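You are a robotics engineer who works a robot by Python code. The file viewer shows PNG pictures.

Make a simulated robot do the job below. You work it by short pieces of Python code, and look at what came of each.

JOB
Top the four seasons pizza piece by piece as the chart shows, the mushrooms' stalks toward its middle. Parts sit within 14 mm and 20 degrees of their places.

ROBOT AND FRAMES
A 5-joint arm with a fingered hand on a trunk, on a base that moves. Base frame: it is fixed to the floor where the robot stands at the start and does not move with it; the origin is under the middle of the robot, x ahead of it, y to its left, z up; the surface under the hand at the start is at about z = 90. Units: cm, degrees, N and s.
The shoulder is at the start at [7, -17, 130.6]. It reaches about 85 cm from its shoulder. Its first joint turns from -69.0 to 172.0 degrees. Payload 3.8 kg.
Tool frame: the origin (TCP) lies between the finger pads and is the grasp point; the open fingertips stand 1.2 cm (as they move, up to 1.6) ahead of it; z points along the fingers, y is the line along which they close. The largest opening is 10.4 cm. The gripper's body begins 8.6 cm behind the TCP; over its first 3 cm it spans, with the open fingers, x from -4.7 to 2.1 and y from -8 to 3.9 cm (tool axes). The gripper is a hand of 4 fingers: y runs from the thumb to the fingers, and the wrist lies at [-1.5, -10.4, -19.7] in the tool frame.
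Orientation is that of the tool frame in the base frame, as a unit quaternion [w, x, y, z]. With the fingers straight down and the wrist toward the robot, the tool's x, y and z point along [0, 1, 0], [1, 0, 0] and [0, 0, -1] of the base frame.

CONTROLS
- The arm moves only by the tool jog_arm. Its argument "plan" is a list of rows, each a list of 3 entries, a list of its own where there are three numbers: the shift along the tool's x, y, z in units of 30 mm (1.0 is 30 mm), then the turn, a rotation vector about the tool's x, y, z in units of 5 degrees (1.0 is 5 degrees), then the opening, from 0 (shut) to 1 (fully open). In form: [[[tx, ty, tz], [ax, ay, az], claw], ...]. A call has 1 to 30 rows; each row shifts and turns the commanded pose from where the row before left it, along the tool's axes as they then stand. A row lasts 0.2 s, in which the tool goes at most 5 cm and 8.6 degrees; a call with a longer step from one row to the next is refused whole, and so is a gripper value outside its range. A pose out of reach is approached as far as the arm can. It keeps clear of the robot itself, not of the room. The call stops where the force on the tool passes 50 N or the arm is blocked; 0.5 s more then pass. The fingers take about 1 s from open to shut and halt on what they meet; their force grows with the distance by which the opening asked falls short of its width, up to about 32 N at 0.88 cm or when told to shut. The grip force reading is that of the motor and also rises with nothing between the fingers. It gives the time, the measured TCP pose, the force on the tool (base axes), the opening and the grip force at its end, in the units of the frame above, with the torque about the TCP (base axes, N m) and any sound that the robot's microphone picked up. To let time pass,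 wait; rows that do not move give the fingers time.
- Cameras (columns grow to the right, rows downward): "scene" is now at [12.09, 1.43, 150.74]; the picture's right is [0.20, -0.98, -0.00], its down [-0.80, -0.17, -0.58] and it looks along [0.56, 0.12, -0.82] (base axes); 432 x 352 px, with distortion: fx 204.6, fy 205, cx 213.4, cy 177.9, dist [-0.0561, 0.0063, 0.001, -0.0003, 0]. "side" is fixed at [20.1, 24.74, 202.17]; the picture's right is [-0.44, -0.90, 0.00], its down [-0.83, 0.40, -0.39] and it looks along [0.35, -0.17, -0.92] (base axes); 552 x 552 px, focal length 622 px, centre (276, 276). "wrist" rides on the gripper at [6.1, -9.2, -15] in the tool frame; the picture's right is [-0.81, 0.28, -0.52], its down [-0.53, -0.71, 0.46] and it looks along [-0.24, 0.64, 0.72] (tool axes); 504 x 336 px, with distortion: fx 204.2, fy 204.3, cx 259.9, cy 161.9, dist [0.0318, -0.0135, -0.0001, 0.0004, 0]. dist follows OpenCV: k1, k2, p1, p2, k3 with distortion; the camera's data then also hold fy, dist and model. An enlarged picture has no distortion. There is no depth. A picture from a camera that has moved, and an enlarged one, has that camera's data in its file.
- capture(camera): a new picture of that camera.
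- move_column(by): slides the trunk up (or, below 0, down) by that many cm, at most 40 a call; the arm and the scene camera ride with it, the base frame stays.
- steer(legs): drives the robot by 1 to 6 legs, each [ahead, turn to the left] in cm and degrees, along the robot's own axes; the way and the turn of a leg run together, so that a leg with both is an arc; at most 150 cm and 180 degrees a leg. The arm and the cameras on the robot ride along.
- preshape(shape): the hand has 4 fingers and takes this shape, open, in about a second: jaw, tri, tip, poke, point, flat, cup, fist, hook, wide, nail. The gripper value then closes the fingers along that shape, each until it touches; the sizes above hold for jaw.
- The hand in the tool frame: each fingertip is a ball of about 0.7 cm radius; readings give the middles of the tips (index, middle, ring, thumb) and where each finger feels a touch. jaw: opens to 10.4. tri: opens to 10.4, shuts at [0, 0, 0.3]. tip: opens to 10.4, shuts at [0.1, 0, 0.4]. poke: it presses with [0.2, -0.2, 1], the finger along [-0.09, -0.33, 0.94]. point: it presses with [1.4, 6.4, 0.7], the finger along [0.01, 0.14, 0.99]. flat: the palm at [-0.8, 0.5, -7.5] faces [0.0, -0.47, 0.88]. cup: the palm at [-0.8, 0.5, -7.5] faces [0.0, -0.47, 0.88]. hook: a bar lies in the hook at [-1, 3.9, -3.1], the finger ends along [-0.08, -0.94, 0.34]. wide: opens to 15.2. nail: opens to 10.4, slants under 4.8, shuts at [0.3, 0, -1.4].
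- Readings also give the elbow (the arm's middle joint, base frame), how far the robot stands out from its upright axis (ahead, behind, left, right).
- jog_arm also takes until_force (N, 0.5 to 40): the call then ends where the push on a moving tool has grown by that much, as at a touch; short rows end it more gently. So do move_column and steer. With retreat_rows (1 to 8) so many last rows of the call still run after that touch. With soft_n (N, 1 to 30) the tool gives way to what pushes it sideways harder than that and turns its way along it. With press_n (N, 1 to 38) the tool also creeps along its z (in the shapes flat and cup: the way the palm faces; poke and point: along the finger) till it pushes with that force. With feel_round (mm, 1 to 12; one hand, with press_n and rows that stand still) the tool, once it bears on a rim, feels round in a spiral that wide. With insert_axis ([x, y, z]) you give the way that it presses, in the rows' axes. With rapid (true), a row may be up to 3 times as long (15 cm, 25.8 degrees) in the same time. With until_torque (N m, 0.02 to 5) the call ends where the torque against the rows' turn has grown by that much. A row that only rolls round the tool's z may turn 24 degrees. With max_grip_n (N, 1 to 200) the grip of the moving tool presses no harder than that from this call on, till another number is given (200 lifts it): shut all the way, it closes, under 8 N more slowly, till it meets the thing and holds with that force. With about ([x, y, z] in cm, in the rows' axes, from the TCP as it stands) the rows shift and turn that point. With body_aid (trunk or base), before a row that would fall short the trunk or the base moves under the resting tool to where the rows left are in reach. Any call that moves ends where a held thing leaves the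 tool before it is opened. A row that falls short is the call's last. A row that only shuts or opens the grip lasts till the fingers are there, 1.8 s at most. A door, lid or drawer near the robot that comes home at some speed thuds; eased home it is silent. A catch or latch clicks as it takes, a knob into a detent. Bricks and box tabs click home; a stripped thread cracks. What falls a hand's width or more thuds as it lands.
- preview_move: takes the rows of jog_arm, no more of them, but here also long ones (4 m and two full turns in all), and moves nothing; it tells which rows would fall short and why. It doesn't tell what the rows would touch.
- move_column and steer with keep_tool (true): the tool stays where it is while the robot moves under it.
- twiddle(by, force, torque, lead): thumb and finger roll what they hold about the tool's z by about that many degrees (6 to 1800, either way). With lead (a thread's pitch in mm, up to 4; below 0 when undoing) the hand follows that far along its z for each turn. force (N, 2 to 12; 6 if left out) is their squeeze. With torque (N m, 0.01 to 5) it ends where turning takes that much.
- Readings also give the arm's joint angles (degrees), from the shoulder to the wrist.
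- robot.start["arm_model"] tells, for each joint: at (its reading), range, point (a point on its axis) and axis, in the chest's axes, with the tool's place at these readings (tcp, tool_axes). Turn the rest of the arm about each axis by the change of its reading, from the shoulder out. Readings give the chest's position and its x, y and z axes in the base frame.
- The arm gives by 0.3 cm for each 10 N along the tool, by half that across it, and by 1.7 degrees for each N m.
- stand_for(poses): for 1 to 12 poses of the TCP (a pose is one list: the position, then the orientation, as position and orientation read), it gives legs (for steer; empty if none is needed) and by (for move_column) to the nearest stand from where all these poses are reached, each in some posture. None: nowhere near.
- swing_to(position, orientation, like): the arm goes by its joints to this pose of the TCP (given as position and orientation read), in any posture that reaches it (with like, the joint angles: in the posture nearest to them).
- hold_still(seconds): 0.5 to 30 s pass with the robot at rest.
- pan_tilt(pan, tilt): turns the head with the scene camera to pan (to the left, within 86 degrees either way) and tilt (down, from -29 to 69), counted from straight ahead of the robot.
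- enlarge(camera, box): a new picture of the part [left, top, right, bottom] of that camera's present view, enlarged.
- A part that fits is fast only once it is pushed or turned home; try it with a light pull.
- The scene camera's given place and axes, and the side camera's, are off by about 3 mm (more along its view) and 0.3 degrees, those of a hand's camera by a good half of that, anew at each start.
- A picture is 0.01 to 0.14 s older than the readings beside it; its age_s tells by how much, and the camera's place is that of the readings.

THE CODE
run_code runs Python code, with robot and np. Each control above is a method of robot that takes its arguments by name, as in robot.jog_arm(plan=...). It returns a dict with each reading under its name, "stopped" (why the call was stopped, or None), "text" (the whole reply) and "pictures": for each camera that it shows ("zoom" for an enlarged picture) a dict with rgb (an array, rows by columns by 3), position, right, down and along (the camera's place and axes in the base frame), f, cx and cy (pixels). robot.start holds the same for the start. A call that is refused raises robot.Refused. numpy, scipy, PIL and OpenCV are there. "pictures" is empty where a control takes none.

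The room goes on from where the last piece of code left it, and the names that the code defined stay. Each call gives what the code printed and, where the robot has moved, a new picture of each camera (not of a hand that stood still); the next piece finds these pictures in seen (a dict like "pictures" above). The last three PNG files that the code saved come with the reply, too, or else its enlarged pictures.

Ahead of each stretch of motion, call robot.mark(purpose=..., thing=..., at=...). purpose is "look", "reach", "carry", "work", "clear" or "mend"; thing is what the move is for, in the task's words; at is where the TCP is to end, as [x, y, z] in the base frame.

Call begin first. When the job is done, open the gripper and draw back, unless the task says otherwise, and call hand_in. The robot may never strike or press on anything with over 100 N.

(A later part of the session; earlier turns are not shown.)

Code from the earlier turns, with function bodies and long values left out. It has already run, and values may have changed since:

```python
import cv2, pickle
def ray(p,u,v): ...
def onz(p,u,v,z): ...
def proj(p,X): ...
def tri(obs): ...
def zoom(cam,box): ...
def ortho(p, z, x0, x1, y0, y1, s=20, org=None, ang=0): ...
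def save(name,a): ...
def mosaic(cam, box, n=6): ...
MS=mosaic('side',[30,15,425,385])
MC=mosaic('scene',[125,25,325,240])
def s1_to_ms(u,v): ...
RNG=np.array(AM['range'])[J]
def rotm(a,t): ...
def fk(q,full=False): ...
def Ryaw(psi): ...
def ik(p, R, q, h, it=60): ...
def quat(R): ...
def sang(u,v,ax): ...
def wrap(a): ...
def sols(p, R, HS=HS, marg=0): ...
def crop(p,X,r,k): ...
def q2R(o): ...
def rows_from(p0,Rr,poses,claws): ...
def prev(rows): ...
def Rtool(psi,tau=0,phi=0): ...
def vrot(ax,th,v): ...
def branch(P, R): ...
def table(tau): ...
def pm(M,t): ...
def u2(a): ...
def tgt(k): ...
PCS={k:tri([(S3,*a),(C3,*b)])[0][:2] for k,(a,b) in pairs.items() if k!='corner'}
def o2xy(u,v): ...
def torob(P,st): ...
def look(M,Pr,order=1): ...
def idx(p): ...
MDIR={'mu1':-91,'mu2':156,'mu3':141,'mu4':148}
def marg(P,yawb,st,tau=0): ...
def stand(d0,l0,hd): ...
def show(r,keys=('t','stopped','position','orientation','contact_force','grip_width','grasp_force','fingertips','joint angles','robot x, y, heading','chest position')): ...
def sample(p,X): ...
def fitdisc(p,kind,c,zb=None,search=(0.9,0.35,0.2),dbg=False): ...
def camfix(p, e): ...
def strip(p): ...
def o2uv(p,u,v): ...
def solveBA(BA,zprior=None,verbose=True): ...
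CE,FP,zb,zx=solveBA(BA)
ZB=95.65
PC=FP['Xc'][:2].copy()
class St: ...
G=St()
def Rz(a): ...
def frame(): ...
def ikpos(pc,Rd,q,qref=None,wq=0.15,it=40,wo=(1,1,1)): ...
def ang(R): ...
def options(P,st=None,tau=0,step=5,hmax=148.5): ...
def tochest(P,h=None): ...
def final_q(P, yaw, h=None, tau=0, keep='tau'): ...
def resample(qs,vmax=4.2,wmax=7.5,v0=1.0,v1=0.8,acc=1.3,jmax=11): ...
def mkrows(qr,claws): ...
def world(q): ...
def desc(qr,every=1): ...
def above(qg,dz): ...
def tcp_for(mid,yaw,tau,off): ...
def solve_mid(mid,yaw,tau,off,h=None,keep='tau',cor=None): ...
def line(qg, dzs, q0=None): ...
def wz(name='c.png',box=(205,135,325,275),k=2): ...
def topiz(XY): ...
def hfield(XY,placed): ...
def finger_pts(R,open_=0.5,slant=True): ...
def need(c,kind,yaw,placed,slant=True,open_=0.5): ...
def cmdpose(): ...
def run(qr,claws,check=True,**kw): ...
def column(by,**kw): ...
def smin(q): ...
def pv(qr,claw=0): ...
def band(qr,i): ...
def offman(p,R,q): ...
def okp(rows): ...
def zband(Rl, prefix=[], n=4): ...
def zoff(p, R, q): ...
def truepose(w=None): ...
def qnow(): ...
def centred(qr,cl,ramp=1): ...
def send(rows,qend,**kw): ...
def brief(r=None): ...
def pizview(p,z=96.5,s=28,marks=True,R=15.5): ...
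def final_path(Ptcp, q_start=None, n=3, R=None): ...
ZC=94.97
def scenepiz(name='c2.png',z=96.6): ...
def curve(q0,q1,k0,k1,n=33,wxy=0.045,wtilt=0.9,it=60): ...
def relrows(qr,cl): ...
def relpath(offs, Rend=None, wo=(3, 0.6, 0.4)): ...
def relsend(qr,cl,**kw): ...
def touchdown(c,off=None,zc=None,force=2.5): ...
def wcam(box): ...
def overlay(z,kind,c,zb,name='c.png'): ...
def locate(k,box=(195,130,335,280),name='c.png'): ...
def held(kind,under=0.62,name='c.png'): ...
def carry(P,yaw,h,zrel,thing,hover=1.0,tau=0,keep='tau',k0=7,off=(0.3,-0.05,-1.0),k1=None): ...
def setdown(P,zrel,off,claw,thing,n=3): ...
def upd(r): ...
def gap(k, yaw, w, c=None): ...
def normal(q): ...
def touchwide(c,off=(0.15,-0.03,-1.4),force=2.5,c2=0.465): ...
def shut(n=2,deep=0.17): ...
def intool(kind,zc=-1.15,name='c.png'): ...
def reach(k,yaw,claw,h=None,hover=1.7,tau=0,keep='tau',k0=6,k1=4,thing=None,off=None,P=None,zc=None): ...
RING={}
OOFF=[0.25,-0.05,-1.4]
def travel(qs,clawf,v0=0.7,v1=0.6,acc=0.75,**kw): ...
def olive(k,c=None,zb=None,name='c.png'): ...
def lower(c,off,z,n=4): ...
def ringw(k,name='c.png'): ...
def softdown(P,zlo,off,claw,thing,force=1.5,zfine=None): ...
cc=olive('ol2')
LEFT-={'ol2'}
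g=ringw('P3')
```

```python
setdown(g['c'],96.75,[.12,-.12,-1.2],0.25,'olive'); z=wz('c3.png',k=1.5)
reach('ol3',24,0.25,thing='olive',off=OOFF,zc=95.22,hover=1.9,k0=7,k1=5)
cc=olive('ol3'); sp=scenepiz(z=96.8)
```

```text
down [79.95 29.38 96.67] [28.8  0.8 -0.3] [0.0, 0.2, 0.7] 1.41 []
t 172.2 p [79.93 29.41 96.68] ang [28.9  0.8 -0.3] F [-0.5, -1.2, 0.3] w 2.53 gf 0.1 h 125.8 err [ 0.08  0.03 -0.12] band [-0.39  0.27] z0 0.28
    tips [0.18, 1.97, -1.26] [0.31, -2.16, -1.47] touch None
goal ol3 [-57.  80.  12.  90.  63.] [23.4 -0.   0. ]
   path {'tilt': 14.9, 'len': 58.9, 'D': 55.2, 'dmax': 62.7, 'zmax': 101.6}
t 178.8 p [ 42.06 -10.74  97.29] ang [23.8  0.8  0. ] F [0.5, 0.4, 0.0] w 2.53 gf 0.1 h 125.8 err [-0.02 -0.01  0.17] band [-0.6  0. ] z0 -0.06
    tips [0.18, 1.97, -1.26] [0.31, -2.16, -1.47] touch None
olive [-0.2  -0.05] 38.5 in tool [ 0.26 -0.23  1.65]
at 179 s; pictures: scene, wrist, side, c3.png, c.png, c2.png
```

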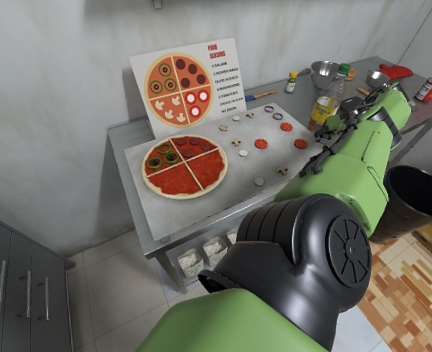

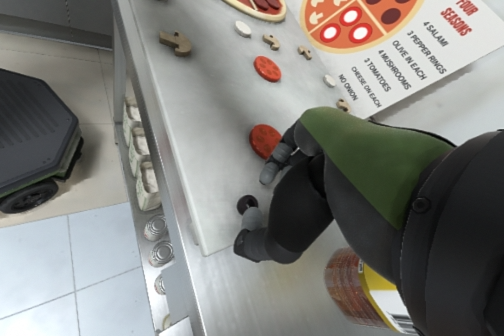

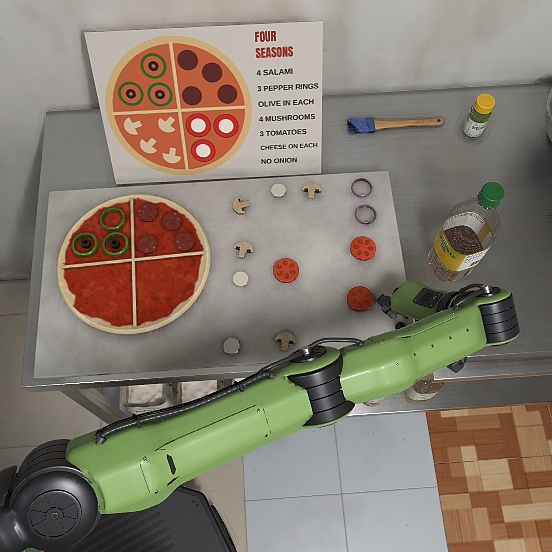

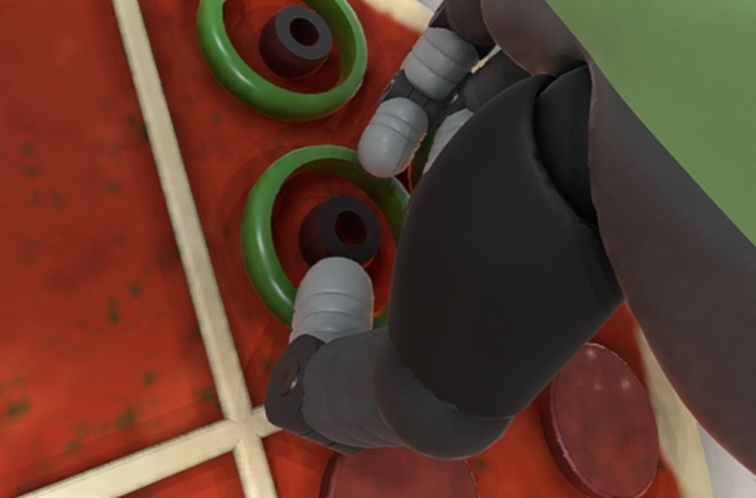

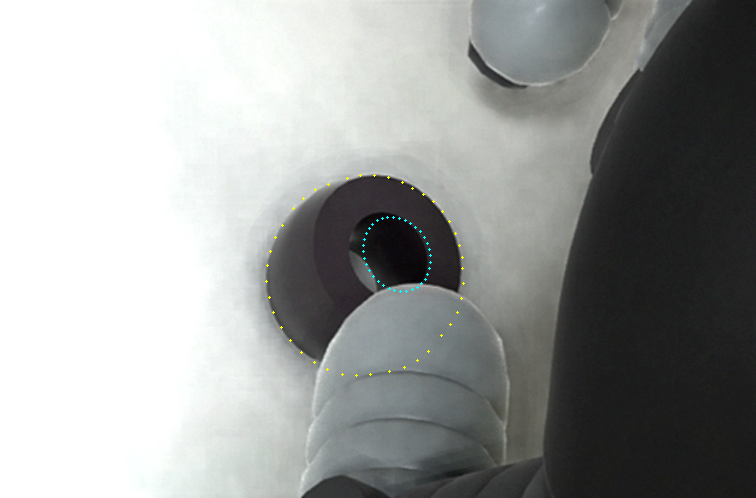

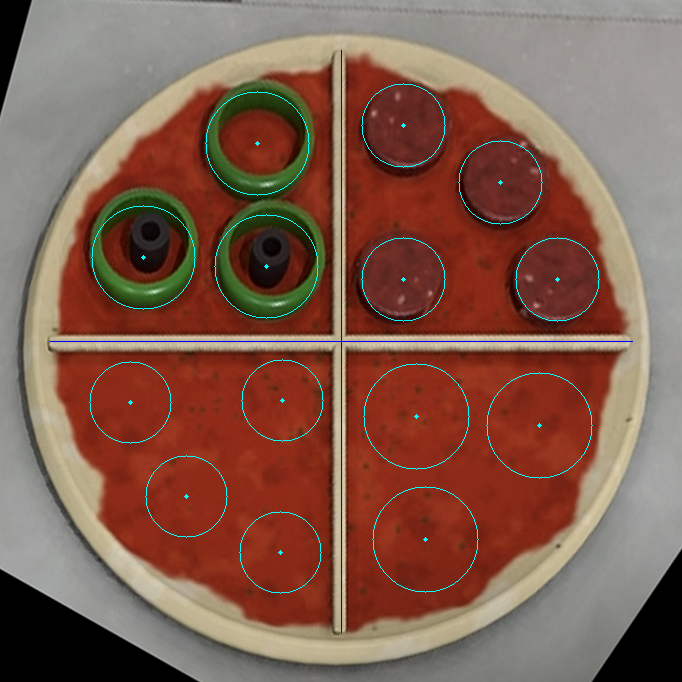

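```python
lower(cc,[.25,-.08,-1.4],95.2)
shut(2,deep=0); z=wz('c3.png',box=(215,160,299,236),k=1.5); assert 1.3<G.r['grip_width']<1.9
LEFT-={'ol3'}
carry(RING['P1']-[.15,0],7,None,96.72,'olive',off=(0.27,-0.12,-1.2),k0=7,k1=5,hover=1.1)
g=ringw('P1')
```

```text
down [ 41.88 -10.83  95.06] [23.1 -0.2  0. ] [0.3, -0.6, 0.1] piece in tool [ 0.28 -0.03 -1.29] []
t 181.4 p [ 41.89 -10.83  95.09] ang [23.1 -0.2  0. ] F [-0.4, 1.1, -0.3] w 1.31 gf 2.1 h 125.8 err [-0.03 -0.05 -0.08] band [-0.6  0. ] z0 0.06
    tips [0.33, 1.28, -1.34] [0.19, -1.68, -1.58] touch [[0.28, 0.8, -1.31], None, None, [0.04, -1.01, -1.37]]
goal [-51. 136.  99.  -6. 133.] [ 7. -0.  0.]
   path {'tilt': 12.7, 'len': 61.4, 'D': 58.0, 'dmax': 68.2, 'zmax': 101.1}
t 187.1 p [85.14 27.93 97.54] ang [ 7.7  1.  -1.1] F [0.4, -0.6, -0.3] w 1.35 gf 2.7 h 125.8 err [-0.05  0.13 -0.27] band [-0.57  0.39] z0 0.32
    tips [0.31, 1.27, -1.43] [0.15, -1.61, -1.48] touch [[0.24, 0.77, -1.38], None, None, [0.16, -1.0, -1.49]]
ring P1 [-0.25  0.03] 0.05 35 in tool [ 0.16 -0.2   1.16]
at 187 s; pictures: scene, wrist, side, c3.png, c.png
```

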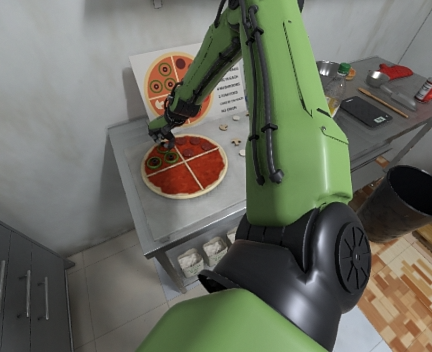

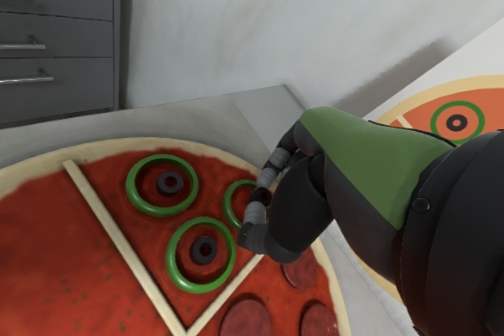

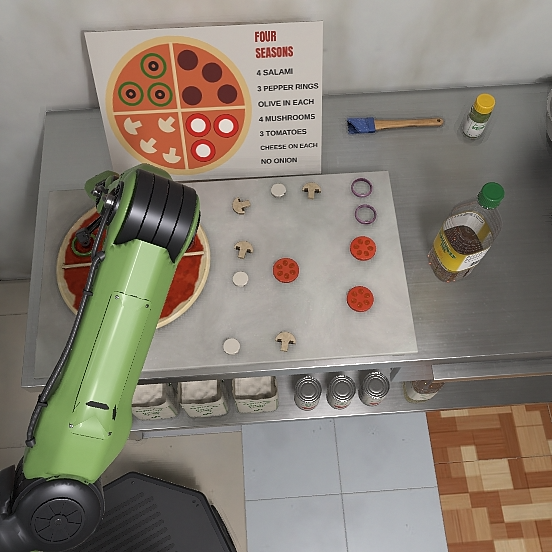

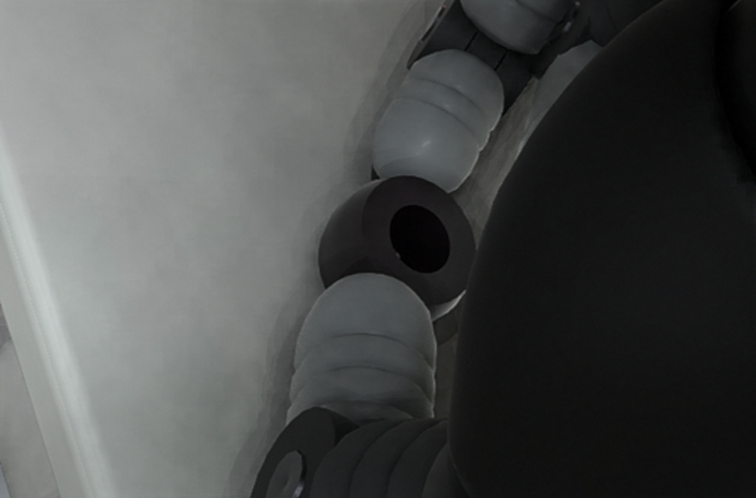

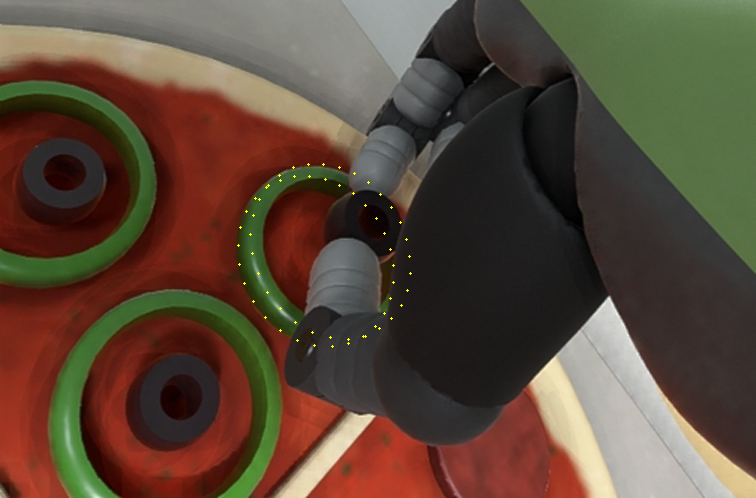

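```python
setdown(g['c'],96.75,[.1,-.12,-1.2],0.25,'olive'); z=wz('c3.png',k=1.5)
MSf=camfix(MS,CE['side']); MCf=camfix(MC,CE['scene'])
def mushpoly(c,a,R=1.85,L=1.85,w=0.57):
    th=np.radians(np.arange(90,271,10)); P=np.vstack([np.c_[R*np.cos(th),R*np.sin(th)],[[0,-w],[L,-w],[L,w],[0,w]]])
    return c+P[:,:1]*u2(a)+P[:,1:]*u2(a+90)
def fitmush(p,c,a,zb=None,t=0.8,s=40,span=2.8,bgred=False,rng=(0.6,14)):
    zb=ZB if zb is None else zb; zm=zb+t
    img=ortho(p,zm,-span,span,-span,span,s=s,org=c,ang=0).astype(np.float32)
    r_,g_,b_=img[...,0],img[...,1],img[...,2]; sm=r_+g_+b_+20
    if bgred: M=np.clip((g_/sm-0.22)/0.08,0,1)*(sm>120); valid=np.ones_like(M)
    else:
        M=np.clip(((r_-b_)/sm-0.03)/0.035,0,1); valid=np.ones_like(M)
    v=np.r_[c,zm]-p['position']; sh=v[:2]/-v[2]*t*(-1)
    def rend(x):
        P=mushpoly(c+x[:2],x[2]); m=np.zeros((img.shape[0]*2,img.shape[1]*2),np.uint8)
        for k in np.linspace(0,1,7):
            Q=P+sh*k-c; cv2.fillPoly(m,[np.round(np.c_[(span-Q[:,1])*s*2-.5,(span-Q[:,0])*s*2-.5]*16).astype(np.int32)],255,shift=4)
        return cv2.resize(m,img.shape[1::-1],interpolation=cv2.INTER_AREA)/255.
    from scipy.optimize import minimize
    cost=lambda x:((rend(x)-M)**2).sum()/s/s
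    best=min((minimize(cost,[0,0,a+da],method='Nelder-Mead',options=dict(initial_simplex=np.array([[0,0,a+da],[.25,0,a+da],[0,.25,a+da],[0,0,a+da+6]]),xatol=.01,fatol=1e-3)) for da in(-8,0,8)),key=lambda f:f.fun)
    x=best.x; im=np.ascontiguousarray(np.clip(img,0,255).astype(np.uint8)); Q=mushpoly(c+x[:2],x[2])-c
    im=cv2.resize(im,None,fx=1.5,fy=1.5); cv2.polylines(im,[np.round(np.c_[(span-Q[:,1])*s*1.5,(span-Q[:,0])*s*1.5]).astype(np.int32)],True,(0,255,255),1)
    return c+x[:2],x[2],best.fun,im
ims=[];ims2=[];MU={}
for m in MDIR:
    c,a,e,im=fitmush(MSf,PCS[m],MDIR[m]); ims.append(im); c2,a2,e2,im=fitmush(MCf,PCS[m],MDIR[m]); ims2.append(im); MU[m]=((c+c2)/2,(a+a2)/2)
    print(m,c.round(2),round(a,1),round(e,2),c2.round(2),round(a2,1),round(e2,2))
save('c.png',np.vstack([np.hstack(ims),np.hstack(ims2)]))
```

```text
down [85.12 28.06 96.84] [7.8 0.4 0.1] [-0.9, -0.1, 0.1] 1.35 []
t 189.0 p [85.14 28.04 96.81] ang [7.7 0.3 0.1] F [1.5, 0.2, 0.4] w 2.59 gf 0.0 h 125.8 err [ 0.06  0.06 -0.23] band [-0.57  0.39] z0 0.25
    tips [0.24, 2.03, -1.32] [0.15, -2.07, -1.45] touch None
mu1 [77.19  4.43] -95.8 0.53 [77.12  4.42] -95.4 1.09
mu2 [74.02 -9.21] 148.2 0.62 [73.98 -9.24] 149.1 1.07
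mu3 [68.26  8.28] 137.7 0.47 [68.2   8.25] 138.6 1.04
mu4 [48.6   9.21] 144.5 0.48 [48.55  9.13] 144.2 0.85
at 189 s; pictures: scene, wrist, side, c3.png, c.png
```

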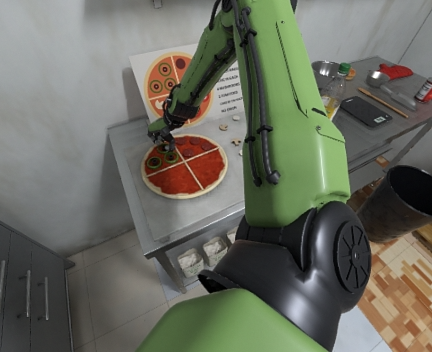

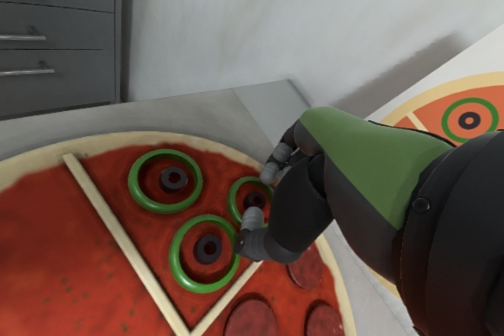

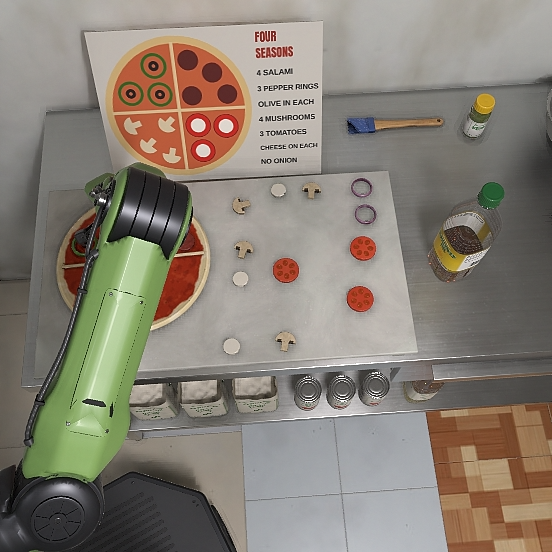

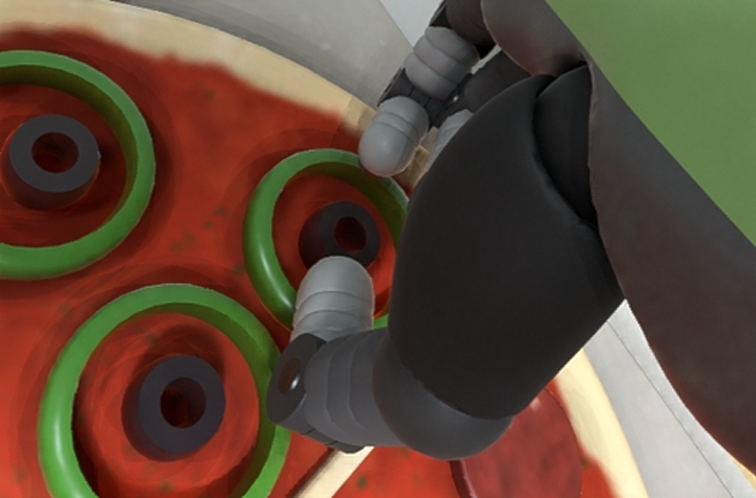

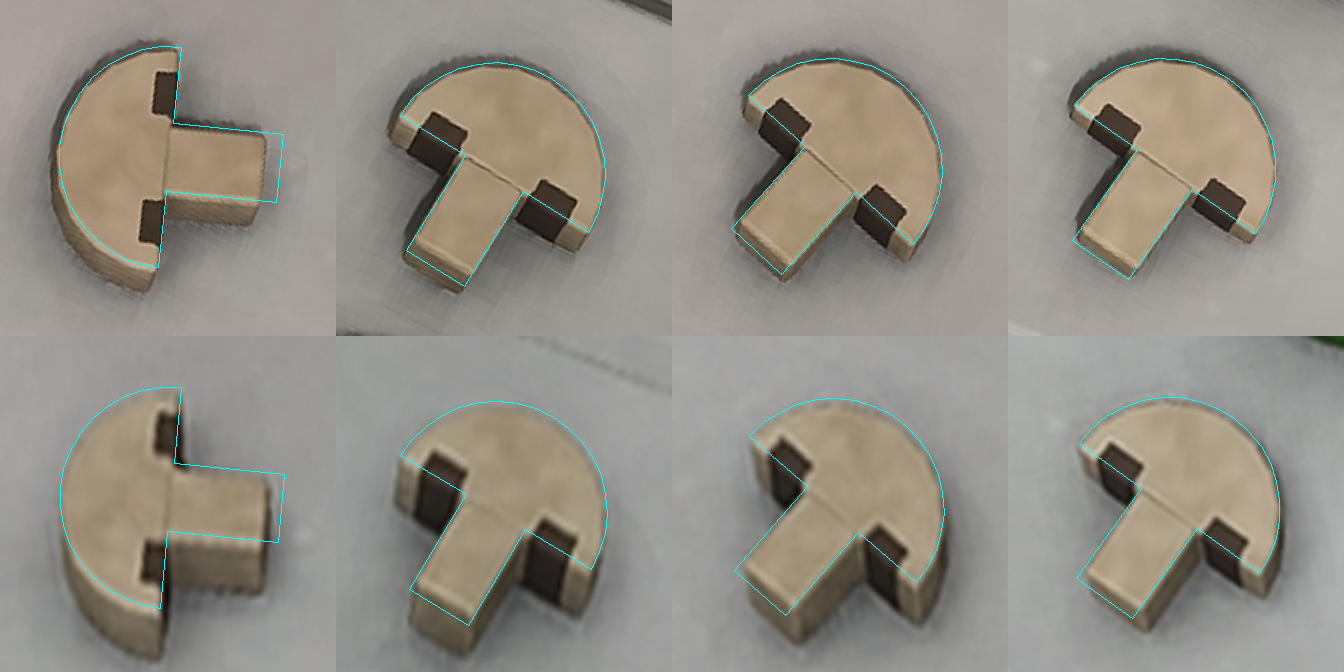

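```python
MDIR={'mu1':-95.6,'mu2':148.6,'mu3':138.2,'mu4':144.3}
PCS.update(mu1=np.array([77.19,4.43]),mu2=np.array([74.02,-9.21]),mu3=np.array([68.26,8.28]),mu4=np.array([48.6,9.21]))
TDIR={k:np.degrees(np.arctan2(*(PC-tgt(k))[::-1])) for k in('M1','M2','M3','M4')}
def feas(P,z,yaw,tau,st):
    pr=torob(P,st); s=[x for x in sols([*pr,z],Rtool(yaw-st[2]+.01,tau),np.arange(106,148.4,.5),2.5) if x[0][1]>55]
    if not s: return None
    q,h,E=max(s,key=lambda x:x[1]); return h,q,min((q-RNG[:,0]).min(),(RNG[:,1]-q).min())
heads=np.arange(-17,32,4)
print('            ',' '.join(f'{h:7d}' for h in heads))
for nm,P,z,yaw in [('mu1x',PCS['mu1'],95,-5.6),('mu2',PCS['mu2'],95,-31.4),('mu3',PCS['mu3'],95,-41.8),('mu4',PCS['mu4'],95,-35.7),
                   ('M1',tgt('M1'),96.1,86.5),('M2',tgt('M2'),96.1,115.4),('M3',tgt('M3'),96.1,115.4),('M4x',tgt('M4'),96.1,54.2),('M2x',tgt('M2'),96.1,25.4),('M3x',tgt('M3'),96.1,25.4)]:
    for tau in (0,5,10,15):
        s=''
        for hd in heads:
            f_=feas(P,z,yaw,tau,(*G.st[:2],hd)); s+=' '+('      .' if f_ is None else f'{f_[0]:4.0f}/{f_[2]:2.0f}')
        print(f'{nm:5s} t{tau:2d}   ',s)
```

```text
-17     -13      -9      -5      -1       3       7      11      15      19      23      27      31
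mu1x  t 0           .  115/11  120/15  124/13  127/12  130/11  133/11  135/11  137/11  139/12  141/13  143/15  144/16
mu1x  t 5           .  110/11  117/18  122/15  126/14  129/13  131/12  134/12  136/13  138/13  140/14  141/15  142/17
mu1x  t10           .       .  113/19  119/18  123/16  127/15  130/14  132/14  135/14  137/14  138/15  139/16  140/17
mu1x  t15           .       .  107/18  116/21  121/18  125/17  128/16  131/16  133/16  135/16  136/16  137/17  138/18
mu2   t 0           .       .       .       .       .       .       .       .       .  132/ 3  132/ 4  132/ 5  132/ 6
mu2   t 5      107/ 8  114/ 6  118/ 5  121/ 5  123/ 5  125/ 5  127/ 5  128/ 5  130/ 6  130/ 7  131/ 8  130/ 8  128/ 8
mu2   t10           .       .  113/10  117/ 9  120/ 9  123/ 8  125/ 9  126/ 9  127/ 9  128/10  128/11  126/ 8  110/20
mu2   t15           .       .       .  112/13  117/12  120/12  122/12  124/12  125/12  125/13  123/ 8  116/ 6       .
mu3   t 0           .       .       .       .       .       .       .       .       .  146/ 3       .       .       .
mu3   t 5           .       .       .       .       .       .  141/ 3  143/ 5  145/ 9  148/13       .       .       .
mu3   t10      130/ 6  132/ 5  134/ 5  135/ 6  137/ 6  139/ 8  141/ 9  144/12  147/16       .       .       .       .
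mu3   t15      127/12  130/11  132/11  134/11  137/12  139/13  142/15  145/17       .       .       .       .       .
mu4   t 0      139/11  142/13  146/16       .       .       .       .       .       .       .       .       .       .
mu4   t 5      140/13  143/14  147/17       .       .       .       .       .       .       .       .       .       .
mu4   t10      141/14  144/15  147/17       .       .       .       .       .       .       .       .       .       .
mu4   t15      141/15  144/16  147/18       .       .       .       .       .       .       .       .       .       .
M1    t 0           .       .       .       .       .       .  121/16  128/16  132/12  135/ 8  138/ 6  140/ 4       .
M1    t 5           .       .       .       .       .       .  118/13  126/17  131/11  134/ 7  137/ 5  139/ 3       .
M1    t10           .       .       .       .       .       .  112/10  124/17  129/11  133/ 7  136/ 4       .       .
M1    t15           .       .       .       .       .       .       .  121/16  127/11  131/ 7  134/ 4       .       .
M2    t 0           .       .       .       .       .  123/ 7  129/ 5       .       .       .       .       .       .
M2    t 5           .       .       .       .       .  122/ 4  129/ 3       .       .       .       .       .       .
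M2    t10           .       .       .       .       .       .       .       .       .       .       .       .       .
M2    t15           .       .       .       .       .       .       .       .       .       .       .       .       .
M3    t 0           .       .       .       .       .  121/ 5  129/10  133/ 4       .       .       .       .       .
M3    t 5           .       .       .       .       .       .  128/ 7  133/ 3       .       .       .       .       .
M3    t10           .       .       .       .       .       .  127/ 4       .       .       .       .       .       .
M3    t15           .       .       .       .       .       .       .       .       .       .       .       .       .
M4x   t 0           .       .  116/10  125/20  130/18  134/14  137/11  140/ 8  142/ 7  144/ 6  146/ 5       .       .
M4x   t 5           .       .  110/ 8  124/19  129/18  133/13  136/10  139/ 8  141/ 6  144/ 5  145/ 4  147/ 3       .
M4x   t10           .       .       .  122/17  128/18  132/13  136/10  138/ 7  141/ 5  143/ 4  145/ 3       .       .
M4x   t15           .       .       .  119/16  127/19  131/14  135/10  137/ 7  140/ 5  142/ 4       .       .       .
M2x   t 0           .       .       .  121/12  127/21  131/18  134/15  137/14  140/13  143/12  146/13       .       .
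M2x   t 5           .       .       .  120/14  126/22  130/18  134/15  137/14  140/12  143/12  145/12  148/12       .
M2x   t10           .       .       .  119/15  125/23  130/19  134/16  137/14  140/12  142/12  145/11  147/11       .
M2x   t15           .       .       .  116/16  124/25  129/20  133/16  136/14  139/13  142/12  144/11  146/11       .
M3x   t 0           .       .       .  118/ 5  125/14  129/15  132/16  135/14  138/13  141/12  144/13  148/13       .
M3x   t 5           .       .       .  118/ 8  125/17  129/19  133/16  136/14  139/13  142/12  144/12  147/12       .
M3x   t10           .       .       .  117/10  124/20  129/20  133/16  136/14  139/12  142/11  144/11  147/11       .
M3x   t15           .       .       .  115/12  123/23  129/21  132/17  136/14  139/12  141/11  144/11  147/11       .
at 189 s; pictures: none, as the robot has not moved
```

```python
def mushw(m,c=None,a=None,zb=None,name='c.png',bgred=False):
    c=PCS[m] if c is None else c; a=MDIR[m] if a is None else a; zb=ZB if zb is None else zb
    z=wcam((200,140,320,270))
    # edge fit of the top face
    img=z['rgb'].astype(np.float32); sm=img.sum(2)+20
    F=(img[...,1]/sm) if bgred else ((img[...,0]-img[...,2])/sm); F=cv2.GaussianBlur(F,(0,0),1.2)
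    lo,hi=(0.2,0.3) if bgred else (0.035,0.085); M=np.clip((F-lo)/(hi-lo),0,1)
    if bgred: M*=np.clip(((img[...,0]-img[...,2])/sm-0.03)/0.04,0,1)
    lum=cv2.GaussianBlur(sm,(0,0),1.2); valid=np.ones_like(M); valid[lum<150]=0
    tips=G.p+np.array(G.r['fingertips'])[[0,3]]@G.R.T
    for t,sg in zip(tips,(1,-1)):
        for s in np.arange(0,3,.4):
            X=t+G.R@[0,sg*s*.85,-s*.5]; u,v=proj(z,X)[0]; cv2.circle(valid,(int(u),int(v)),int(.95*z['f']/((X-z['position'])@z['along'])),0,-1)
    def rend(x):
        P=mushpoly(c+x[:2],x[2],1.83,1.6,.57); m_=np.zeros(M.shape,np.uint8)
        for k in np.linspace(0,.78,9): cv2.fillPoly(m_,[np.round((proj(z,np.c_[P,np.full(len(P),zb+k)])-.5)*16).astype(np.int32)],255,cv2.LINE_AA,4)
        return m_/255.
    from scipy.optimize import minimize
    cost=lambda x:(valid*(rend(x)-M)**2).sum()/1000
    b=min((minimize(cost,[0,0,a+da],method='Nelder-Mead',options=dict(initial_simplex=np.array([[0,0,a+da],[.25,0,a+da],[0,.25,a+da],[0,0,a+da+5]]),xatol=.01,fatol=1e-3)) for da in(-5,5)),key=lambda f:f.fun)
    x=b.x; im=np.ascontiguousarray(cv2.resize(z['rgb'],None,fx=2,fy=2,interpolation=cv2.INTER_CUBIC)); P=mushpoly(c+x[:2],x[2],1.83,1.6,.57)
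    cv2.polylines(im,[np.round(proj(z,np.c_[P,np.full(len(P),zb+.78)])*2).astype(np.int32)],True,(0,255,255),1); save(name,im)
    print('mush',x[:2].round(2),round(x[2],1),'cost',round(b.fun,2),'in tool',(G.R.T@(np.r_[c+x[:2],zb]-G.p)).round(2),'rel',round(float(wrap(x[2]-ang(G.R)[0])),1)); return c+x[:2],x[2]
gp=PCS['mu1']-0.3*u2(MDIR['mu1']); hh=feas(gp,ZC,-5.6,0,G.st)[0]; print(hh)
reach('mu1',-5.6,0.43,h=hh,thing='mushroom',off=[.18,-.05,-1.4],P=gp,keep='yaw',k0=7)
cm,am=mushw('mu1'); sp=scenepiz(z=96.8)
```

```text
130.3186450064458
goal mu1 [-55. 109.  73.  12. 116.] [-5.6 -0.1  0. ]
   path {'tilt': 7.9, 'len': 26.2, 'D': 24.8, 'dmax': 70.2, 'zmax': 101.4}
t 192.9 p [77.19  4.55 96.48] ang [-3.1  3.9 -0.7] F [-0.2, 0.1, 0.2] w 4.32 gf 0.1 h 130.2 err [-0.07  0.   -0.19] band [-0.57  0.03] z0 0.13
    tips [0.17, 2.86, -1.45] [0.08, -2.98, -1.46] touch None
mush [0.01 0.04] -95.2 cost 7.7 in tool [-0.13  0.01  0.83] rel -92.1
at 193 s; pictures: scene, wrist, side, c.png, c2.png
```

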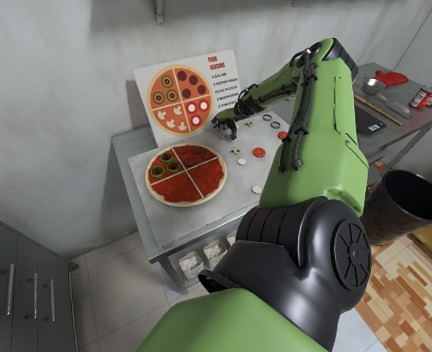

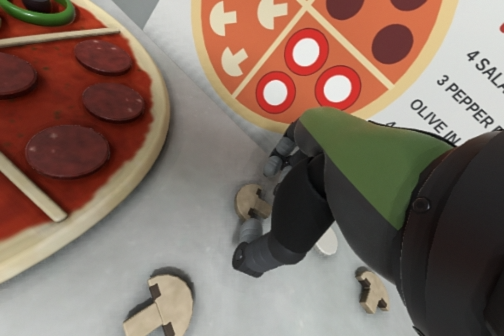

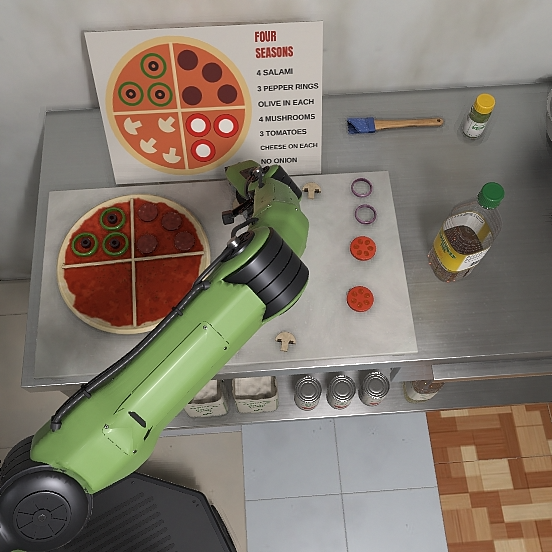

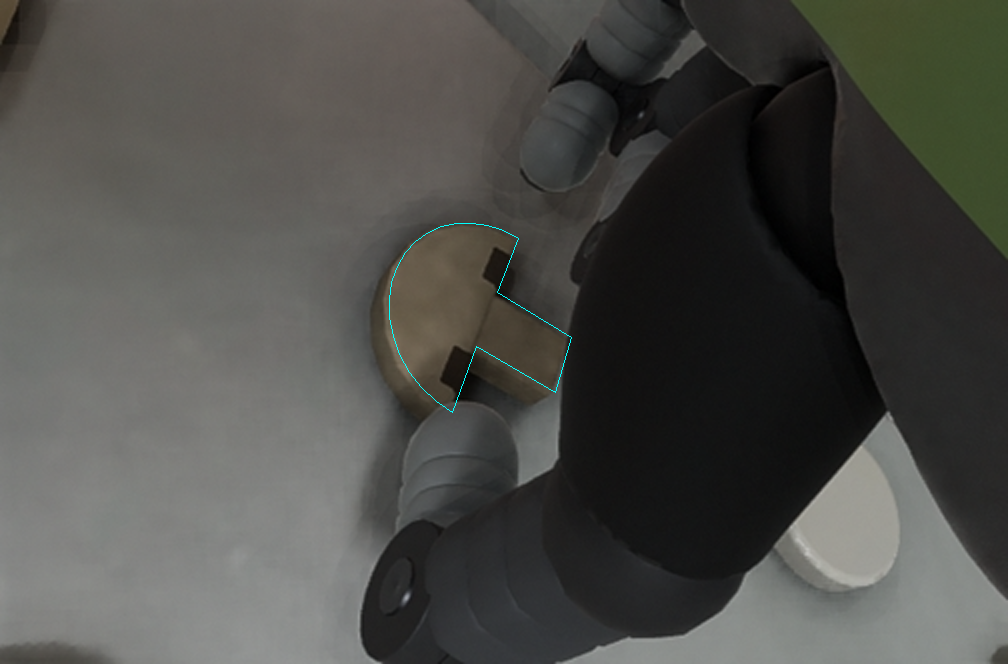

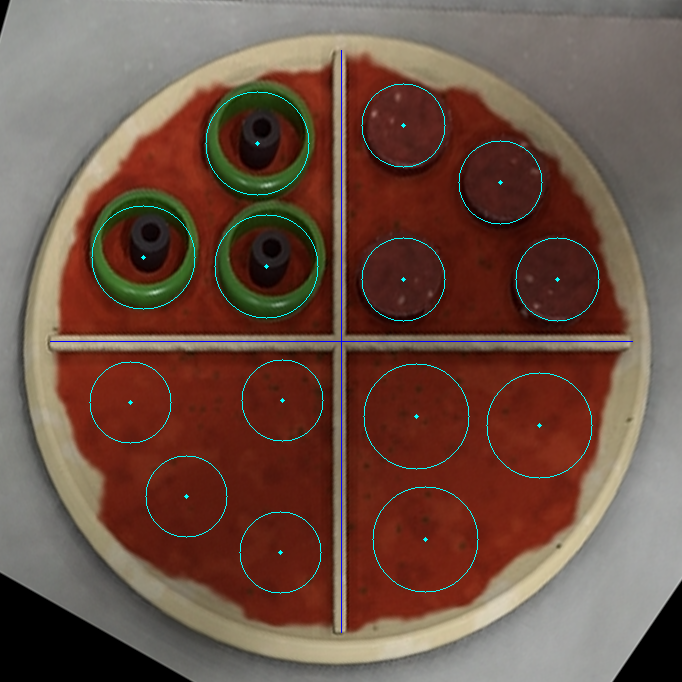

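```python
r=touchdown(cm-0.33*u2(am),off=np.array([.15,-.05,-1.4]))
assert r['stopped'] and G.p[2]<ZC+.25
shut(2); c1,a1=mushw('mu1',cm,am)
assert 2.8<G.r['grip_width']<3.7
LEFT-={'mu1'}
hh=feas(tgt('M4'),96.1,TDIR['M4']+90,0,G.st)[0]; print(hh)
robot.mark(purpose='carry',thing='mushroom',at=[*tgt('M4'),96.1])
column(hh-G.h); brief(); c2,a2=mushw('mu1',c1,a1,zb=G.p[2]+0.68,name='c2.png')
```

```text
touch at [77.15  4.62 94.92] piece in tool [ 0.19  0.07 -1.02] [-5.6  0.  -0.3] [-0.7, 0.9, 1.6] [[0.47, 2.6, -0.66], None, None, [-0.26, -2.48, -0.7]] stopped in row 8: th []
t 195.8 p [77.39  4.66 94.91] ang [-6.2 -0.2 -0.3] F [1.1, -0.2, 3.6] w 3.45 gf 1.8 h 130.2 err [-0.12 -0.02  0.3 ] band [-0.57  0.03] z0 0.05
    tips [0.19, 2.33, -1.39] [0.17, -2.47, -1.46] touch [[0.39, 1.96, -0.87], None, None, [0.16, -1.88, -1.43]]
mush [ 0.11 -0.11] -93.9 cost 7.51 in tool [-0.3  -0.05 -0.73] rel -87.7
133.88793141715396
t 196.9 p [77.3   4.77 98.32] ang [-6.2 -0.2 -0. ] F [0.2, -1.0, -0.4] w 3.29 gf 1.5 h 133.9 err [-0.12 -0.02  0.3 ] band [-0.57  0.03] z0 0.14
    tips [0.19, 2.33, -1.39] [0.17, -2.47, -1.46] touch [[-0.07, 1.85, -1.33], None, None, [0.06, -1.89, -1.17]]
mush [-0.08  0.14] -94.6 cost 7.8 in tool [-0.28 -0.04 -0.68] rel -88.4
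at 197 s; pictures: scene, wrist, side, c.png, c2.png
```

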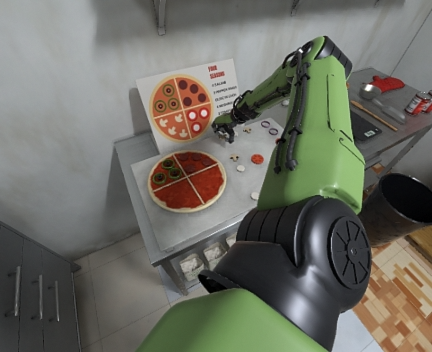

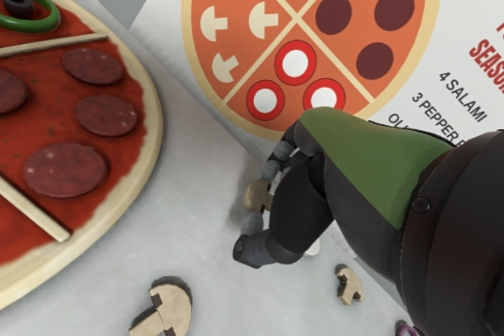

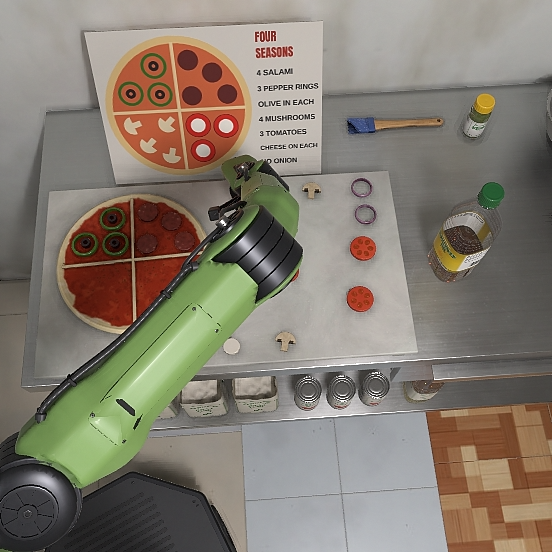

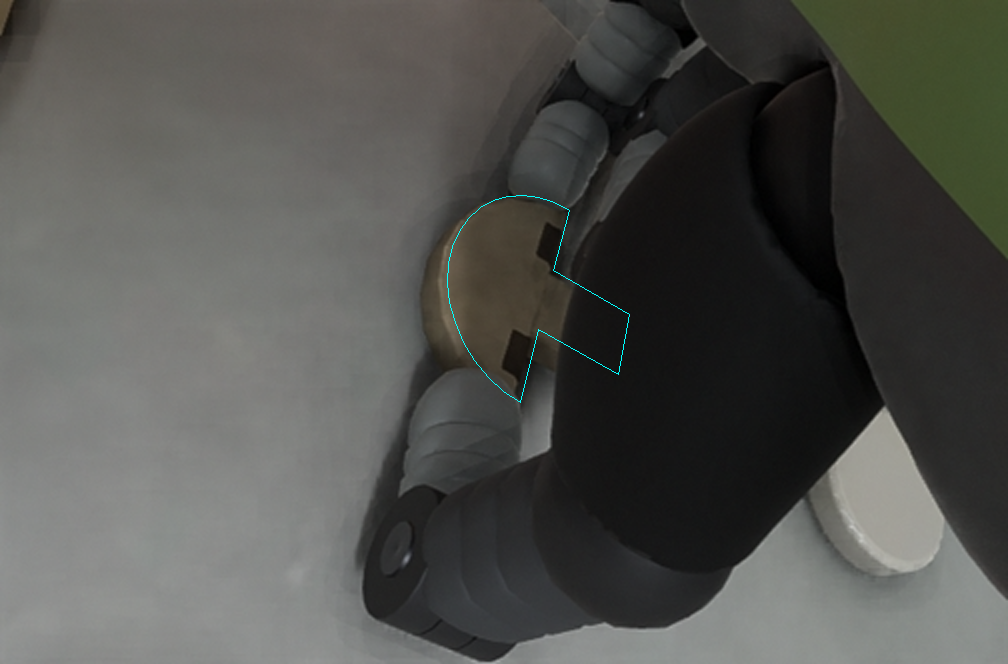

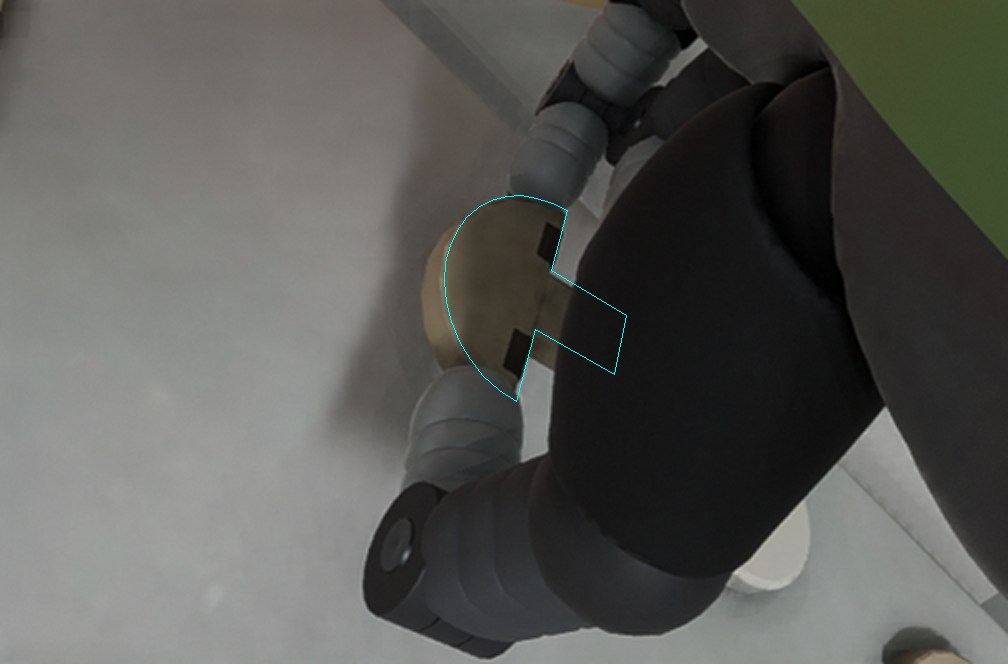

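```python
carry(tgt('M4'),TDIR['M4']+89.5,None,96.15,'mushroom',off=(-0.25,-0.05,-1.1),k0=2,k1=4,hover=1.0,keep='both')
c3,a3=mushw('mu1',(G.p+G.R@[-.25,-.05,-1])[:2],ang(G.R)[0]-90,zb=G.p[2]+0.68,bgred=True)
```

```text
goal [-53. 112. 116.   5.  71.] [53.7  1.1 -0. ]
   path {'tilt': 11.9, 'len': 32.1, 'D': 30.7, 'dmax': 69.6, 'zmax': 100.1}
t 200.5 p [67.01 33.74 97.04] ang [56.4  5.8 -2.4] F [0.8, 0.5, -0.1] w 3.29 gf 2.6 h 133.9 err [ 0.01  0.02 -0.14] band [-0.39  0.15] z0 0.14
    tips [0.19, 2.33, -1.39] [0.17, -2.47, -1.46] touch [[0.09, 1.86, -1.33], None, None, [-0.06, -1.89, -1.21]]
mush [ 0.07 -0.02] -36.3 cost 27.55 in tool [-0.34 -0.04 -0.72] rel -92.7
at 200 s; pictures: scene, wrist, side, c.png
```

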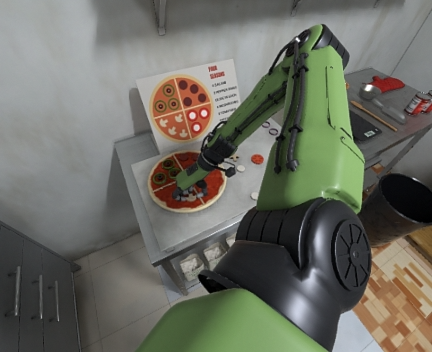

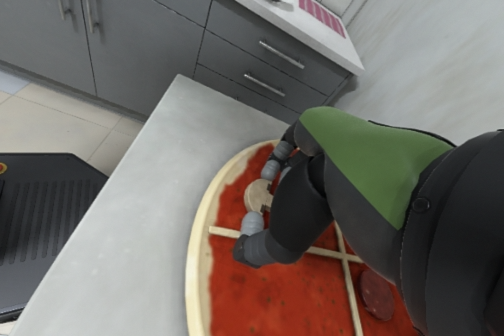

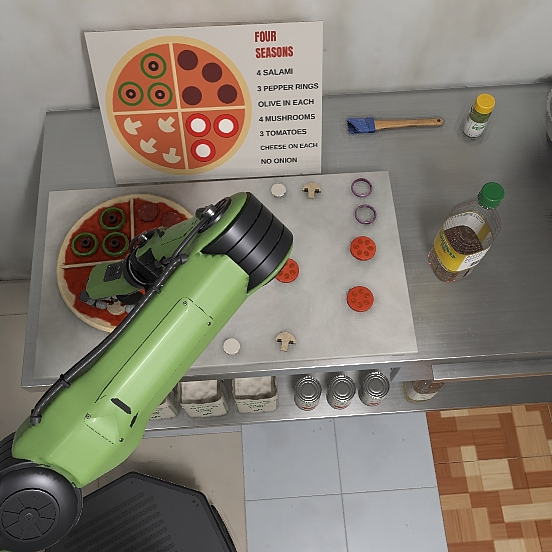

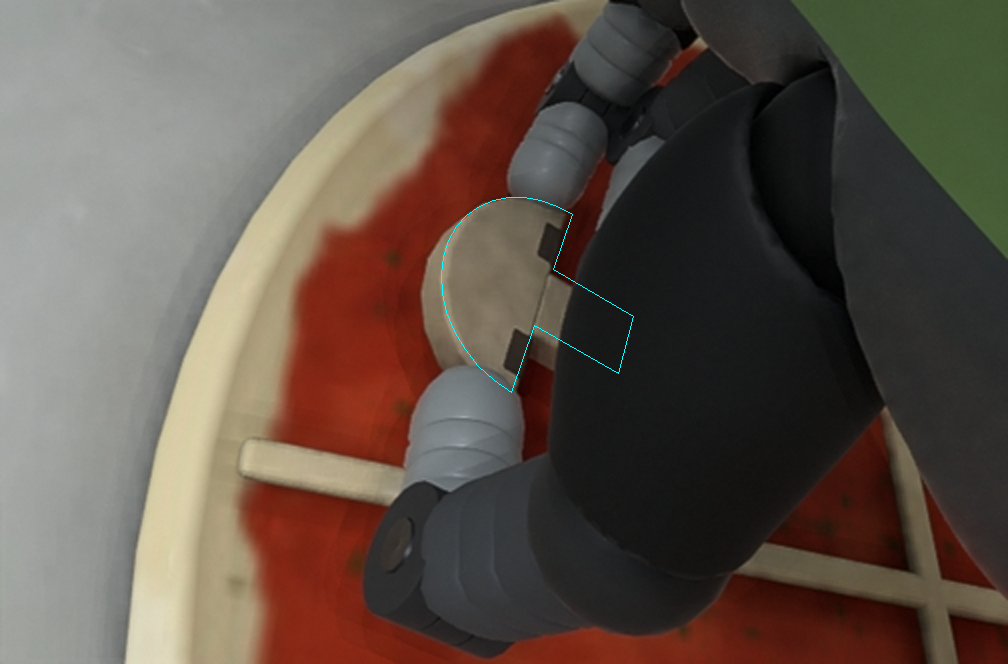

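```python
setdown(tgt('M4'),96.2,[-0.27,0.0,-1.1],0.43,'mushroom'); z=wz('c3.png',k=1.5)
def axis_gp(c,a): return c+(1.6-1.83)/2*u2(a)
gp=axis_gp(PCS['mu4'],MDIR['mu4']); hh=feas(gp,ZC,-35.7,0,(*G.st[:2],-12))[0]; print(hh)
robot.mark(purpose='reach',thing='mushroom',at=[*gp,ZC])
column(hh-G.h)
r=upd(robot.steer(legs=[[0,float(-12-G.st[2])]])); brief(); print(G.st,r['robot x, y, heading'],feas(gp,ZC,-35.7,0,G.st))
sp=scenepiz(z=97.0)
```

```text
down [66.86 33.55 96.26] [55.1  2.5 -0.1] [0.1, -0.2, 0.5] 3.29 []
t 202.9 p [66.88 33.54 96.27] ang [55.1  2.5 -0.1] F [-0.5, -0.1, -0.4] w 4.51 gf 0.1 h 133.9 err [-0.09 -0.13 -0.09] band [-0.39  0.15] z0 -0.06
    tips [0.12, 2.93, -1.44] [0.11, -3.04, -1.55] touch None
142.8228376423726
t 205.9 p [ 58.33  24.62 105.11] ang [40.2  2.5 -0.1] F [0.5, 0.0, -0.7] w 4.51 gf 0.1 h 142.8 err [-0.09 -0.13 -0.09] band [-0.39  0.15] z0 -0.15
    tips [0.12, 2.93, -1.44] [0.11, -3.04, -1.55] touch None
[ 28.07       62.055     -11.8762644] [28.13, 62.23, -11.5] (np.float64(143.06277702573507), array([-52.07155214,  76.87897149, 107.00553303, -31.45552491,
        95.88650218]), np.float64(13.928447858160624))
at 206 s; pictures: scene, wrist, side, c3.png, c2.png
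```

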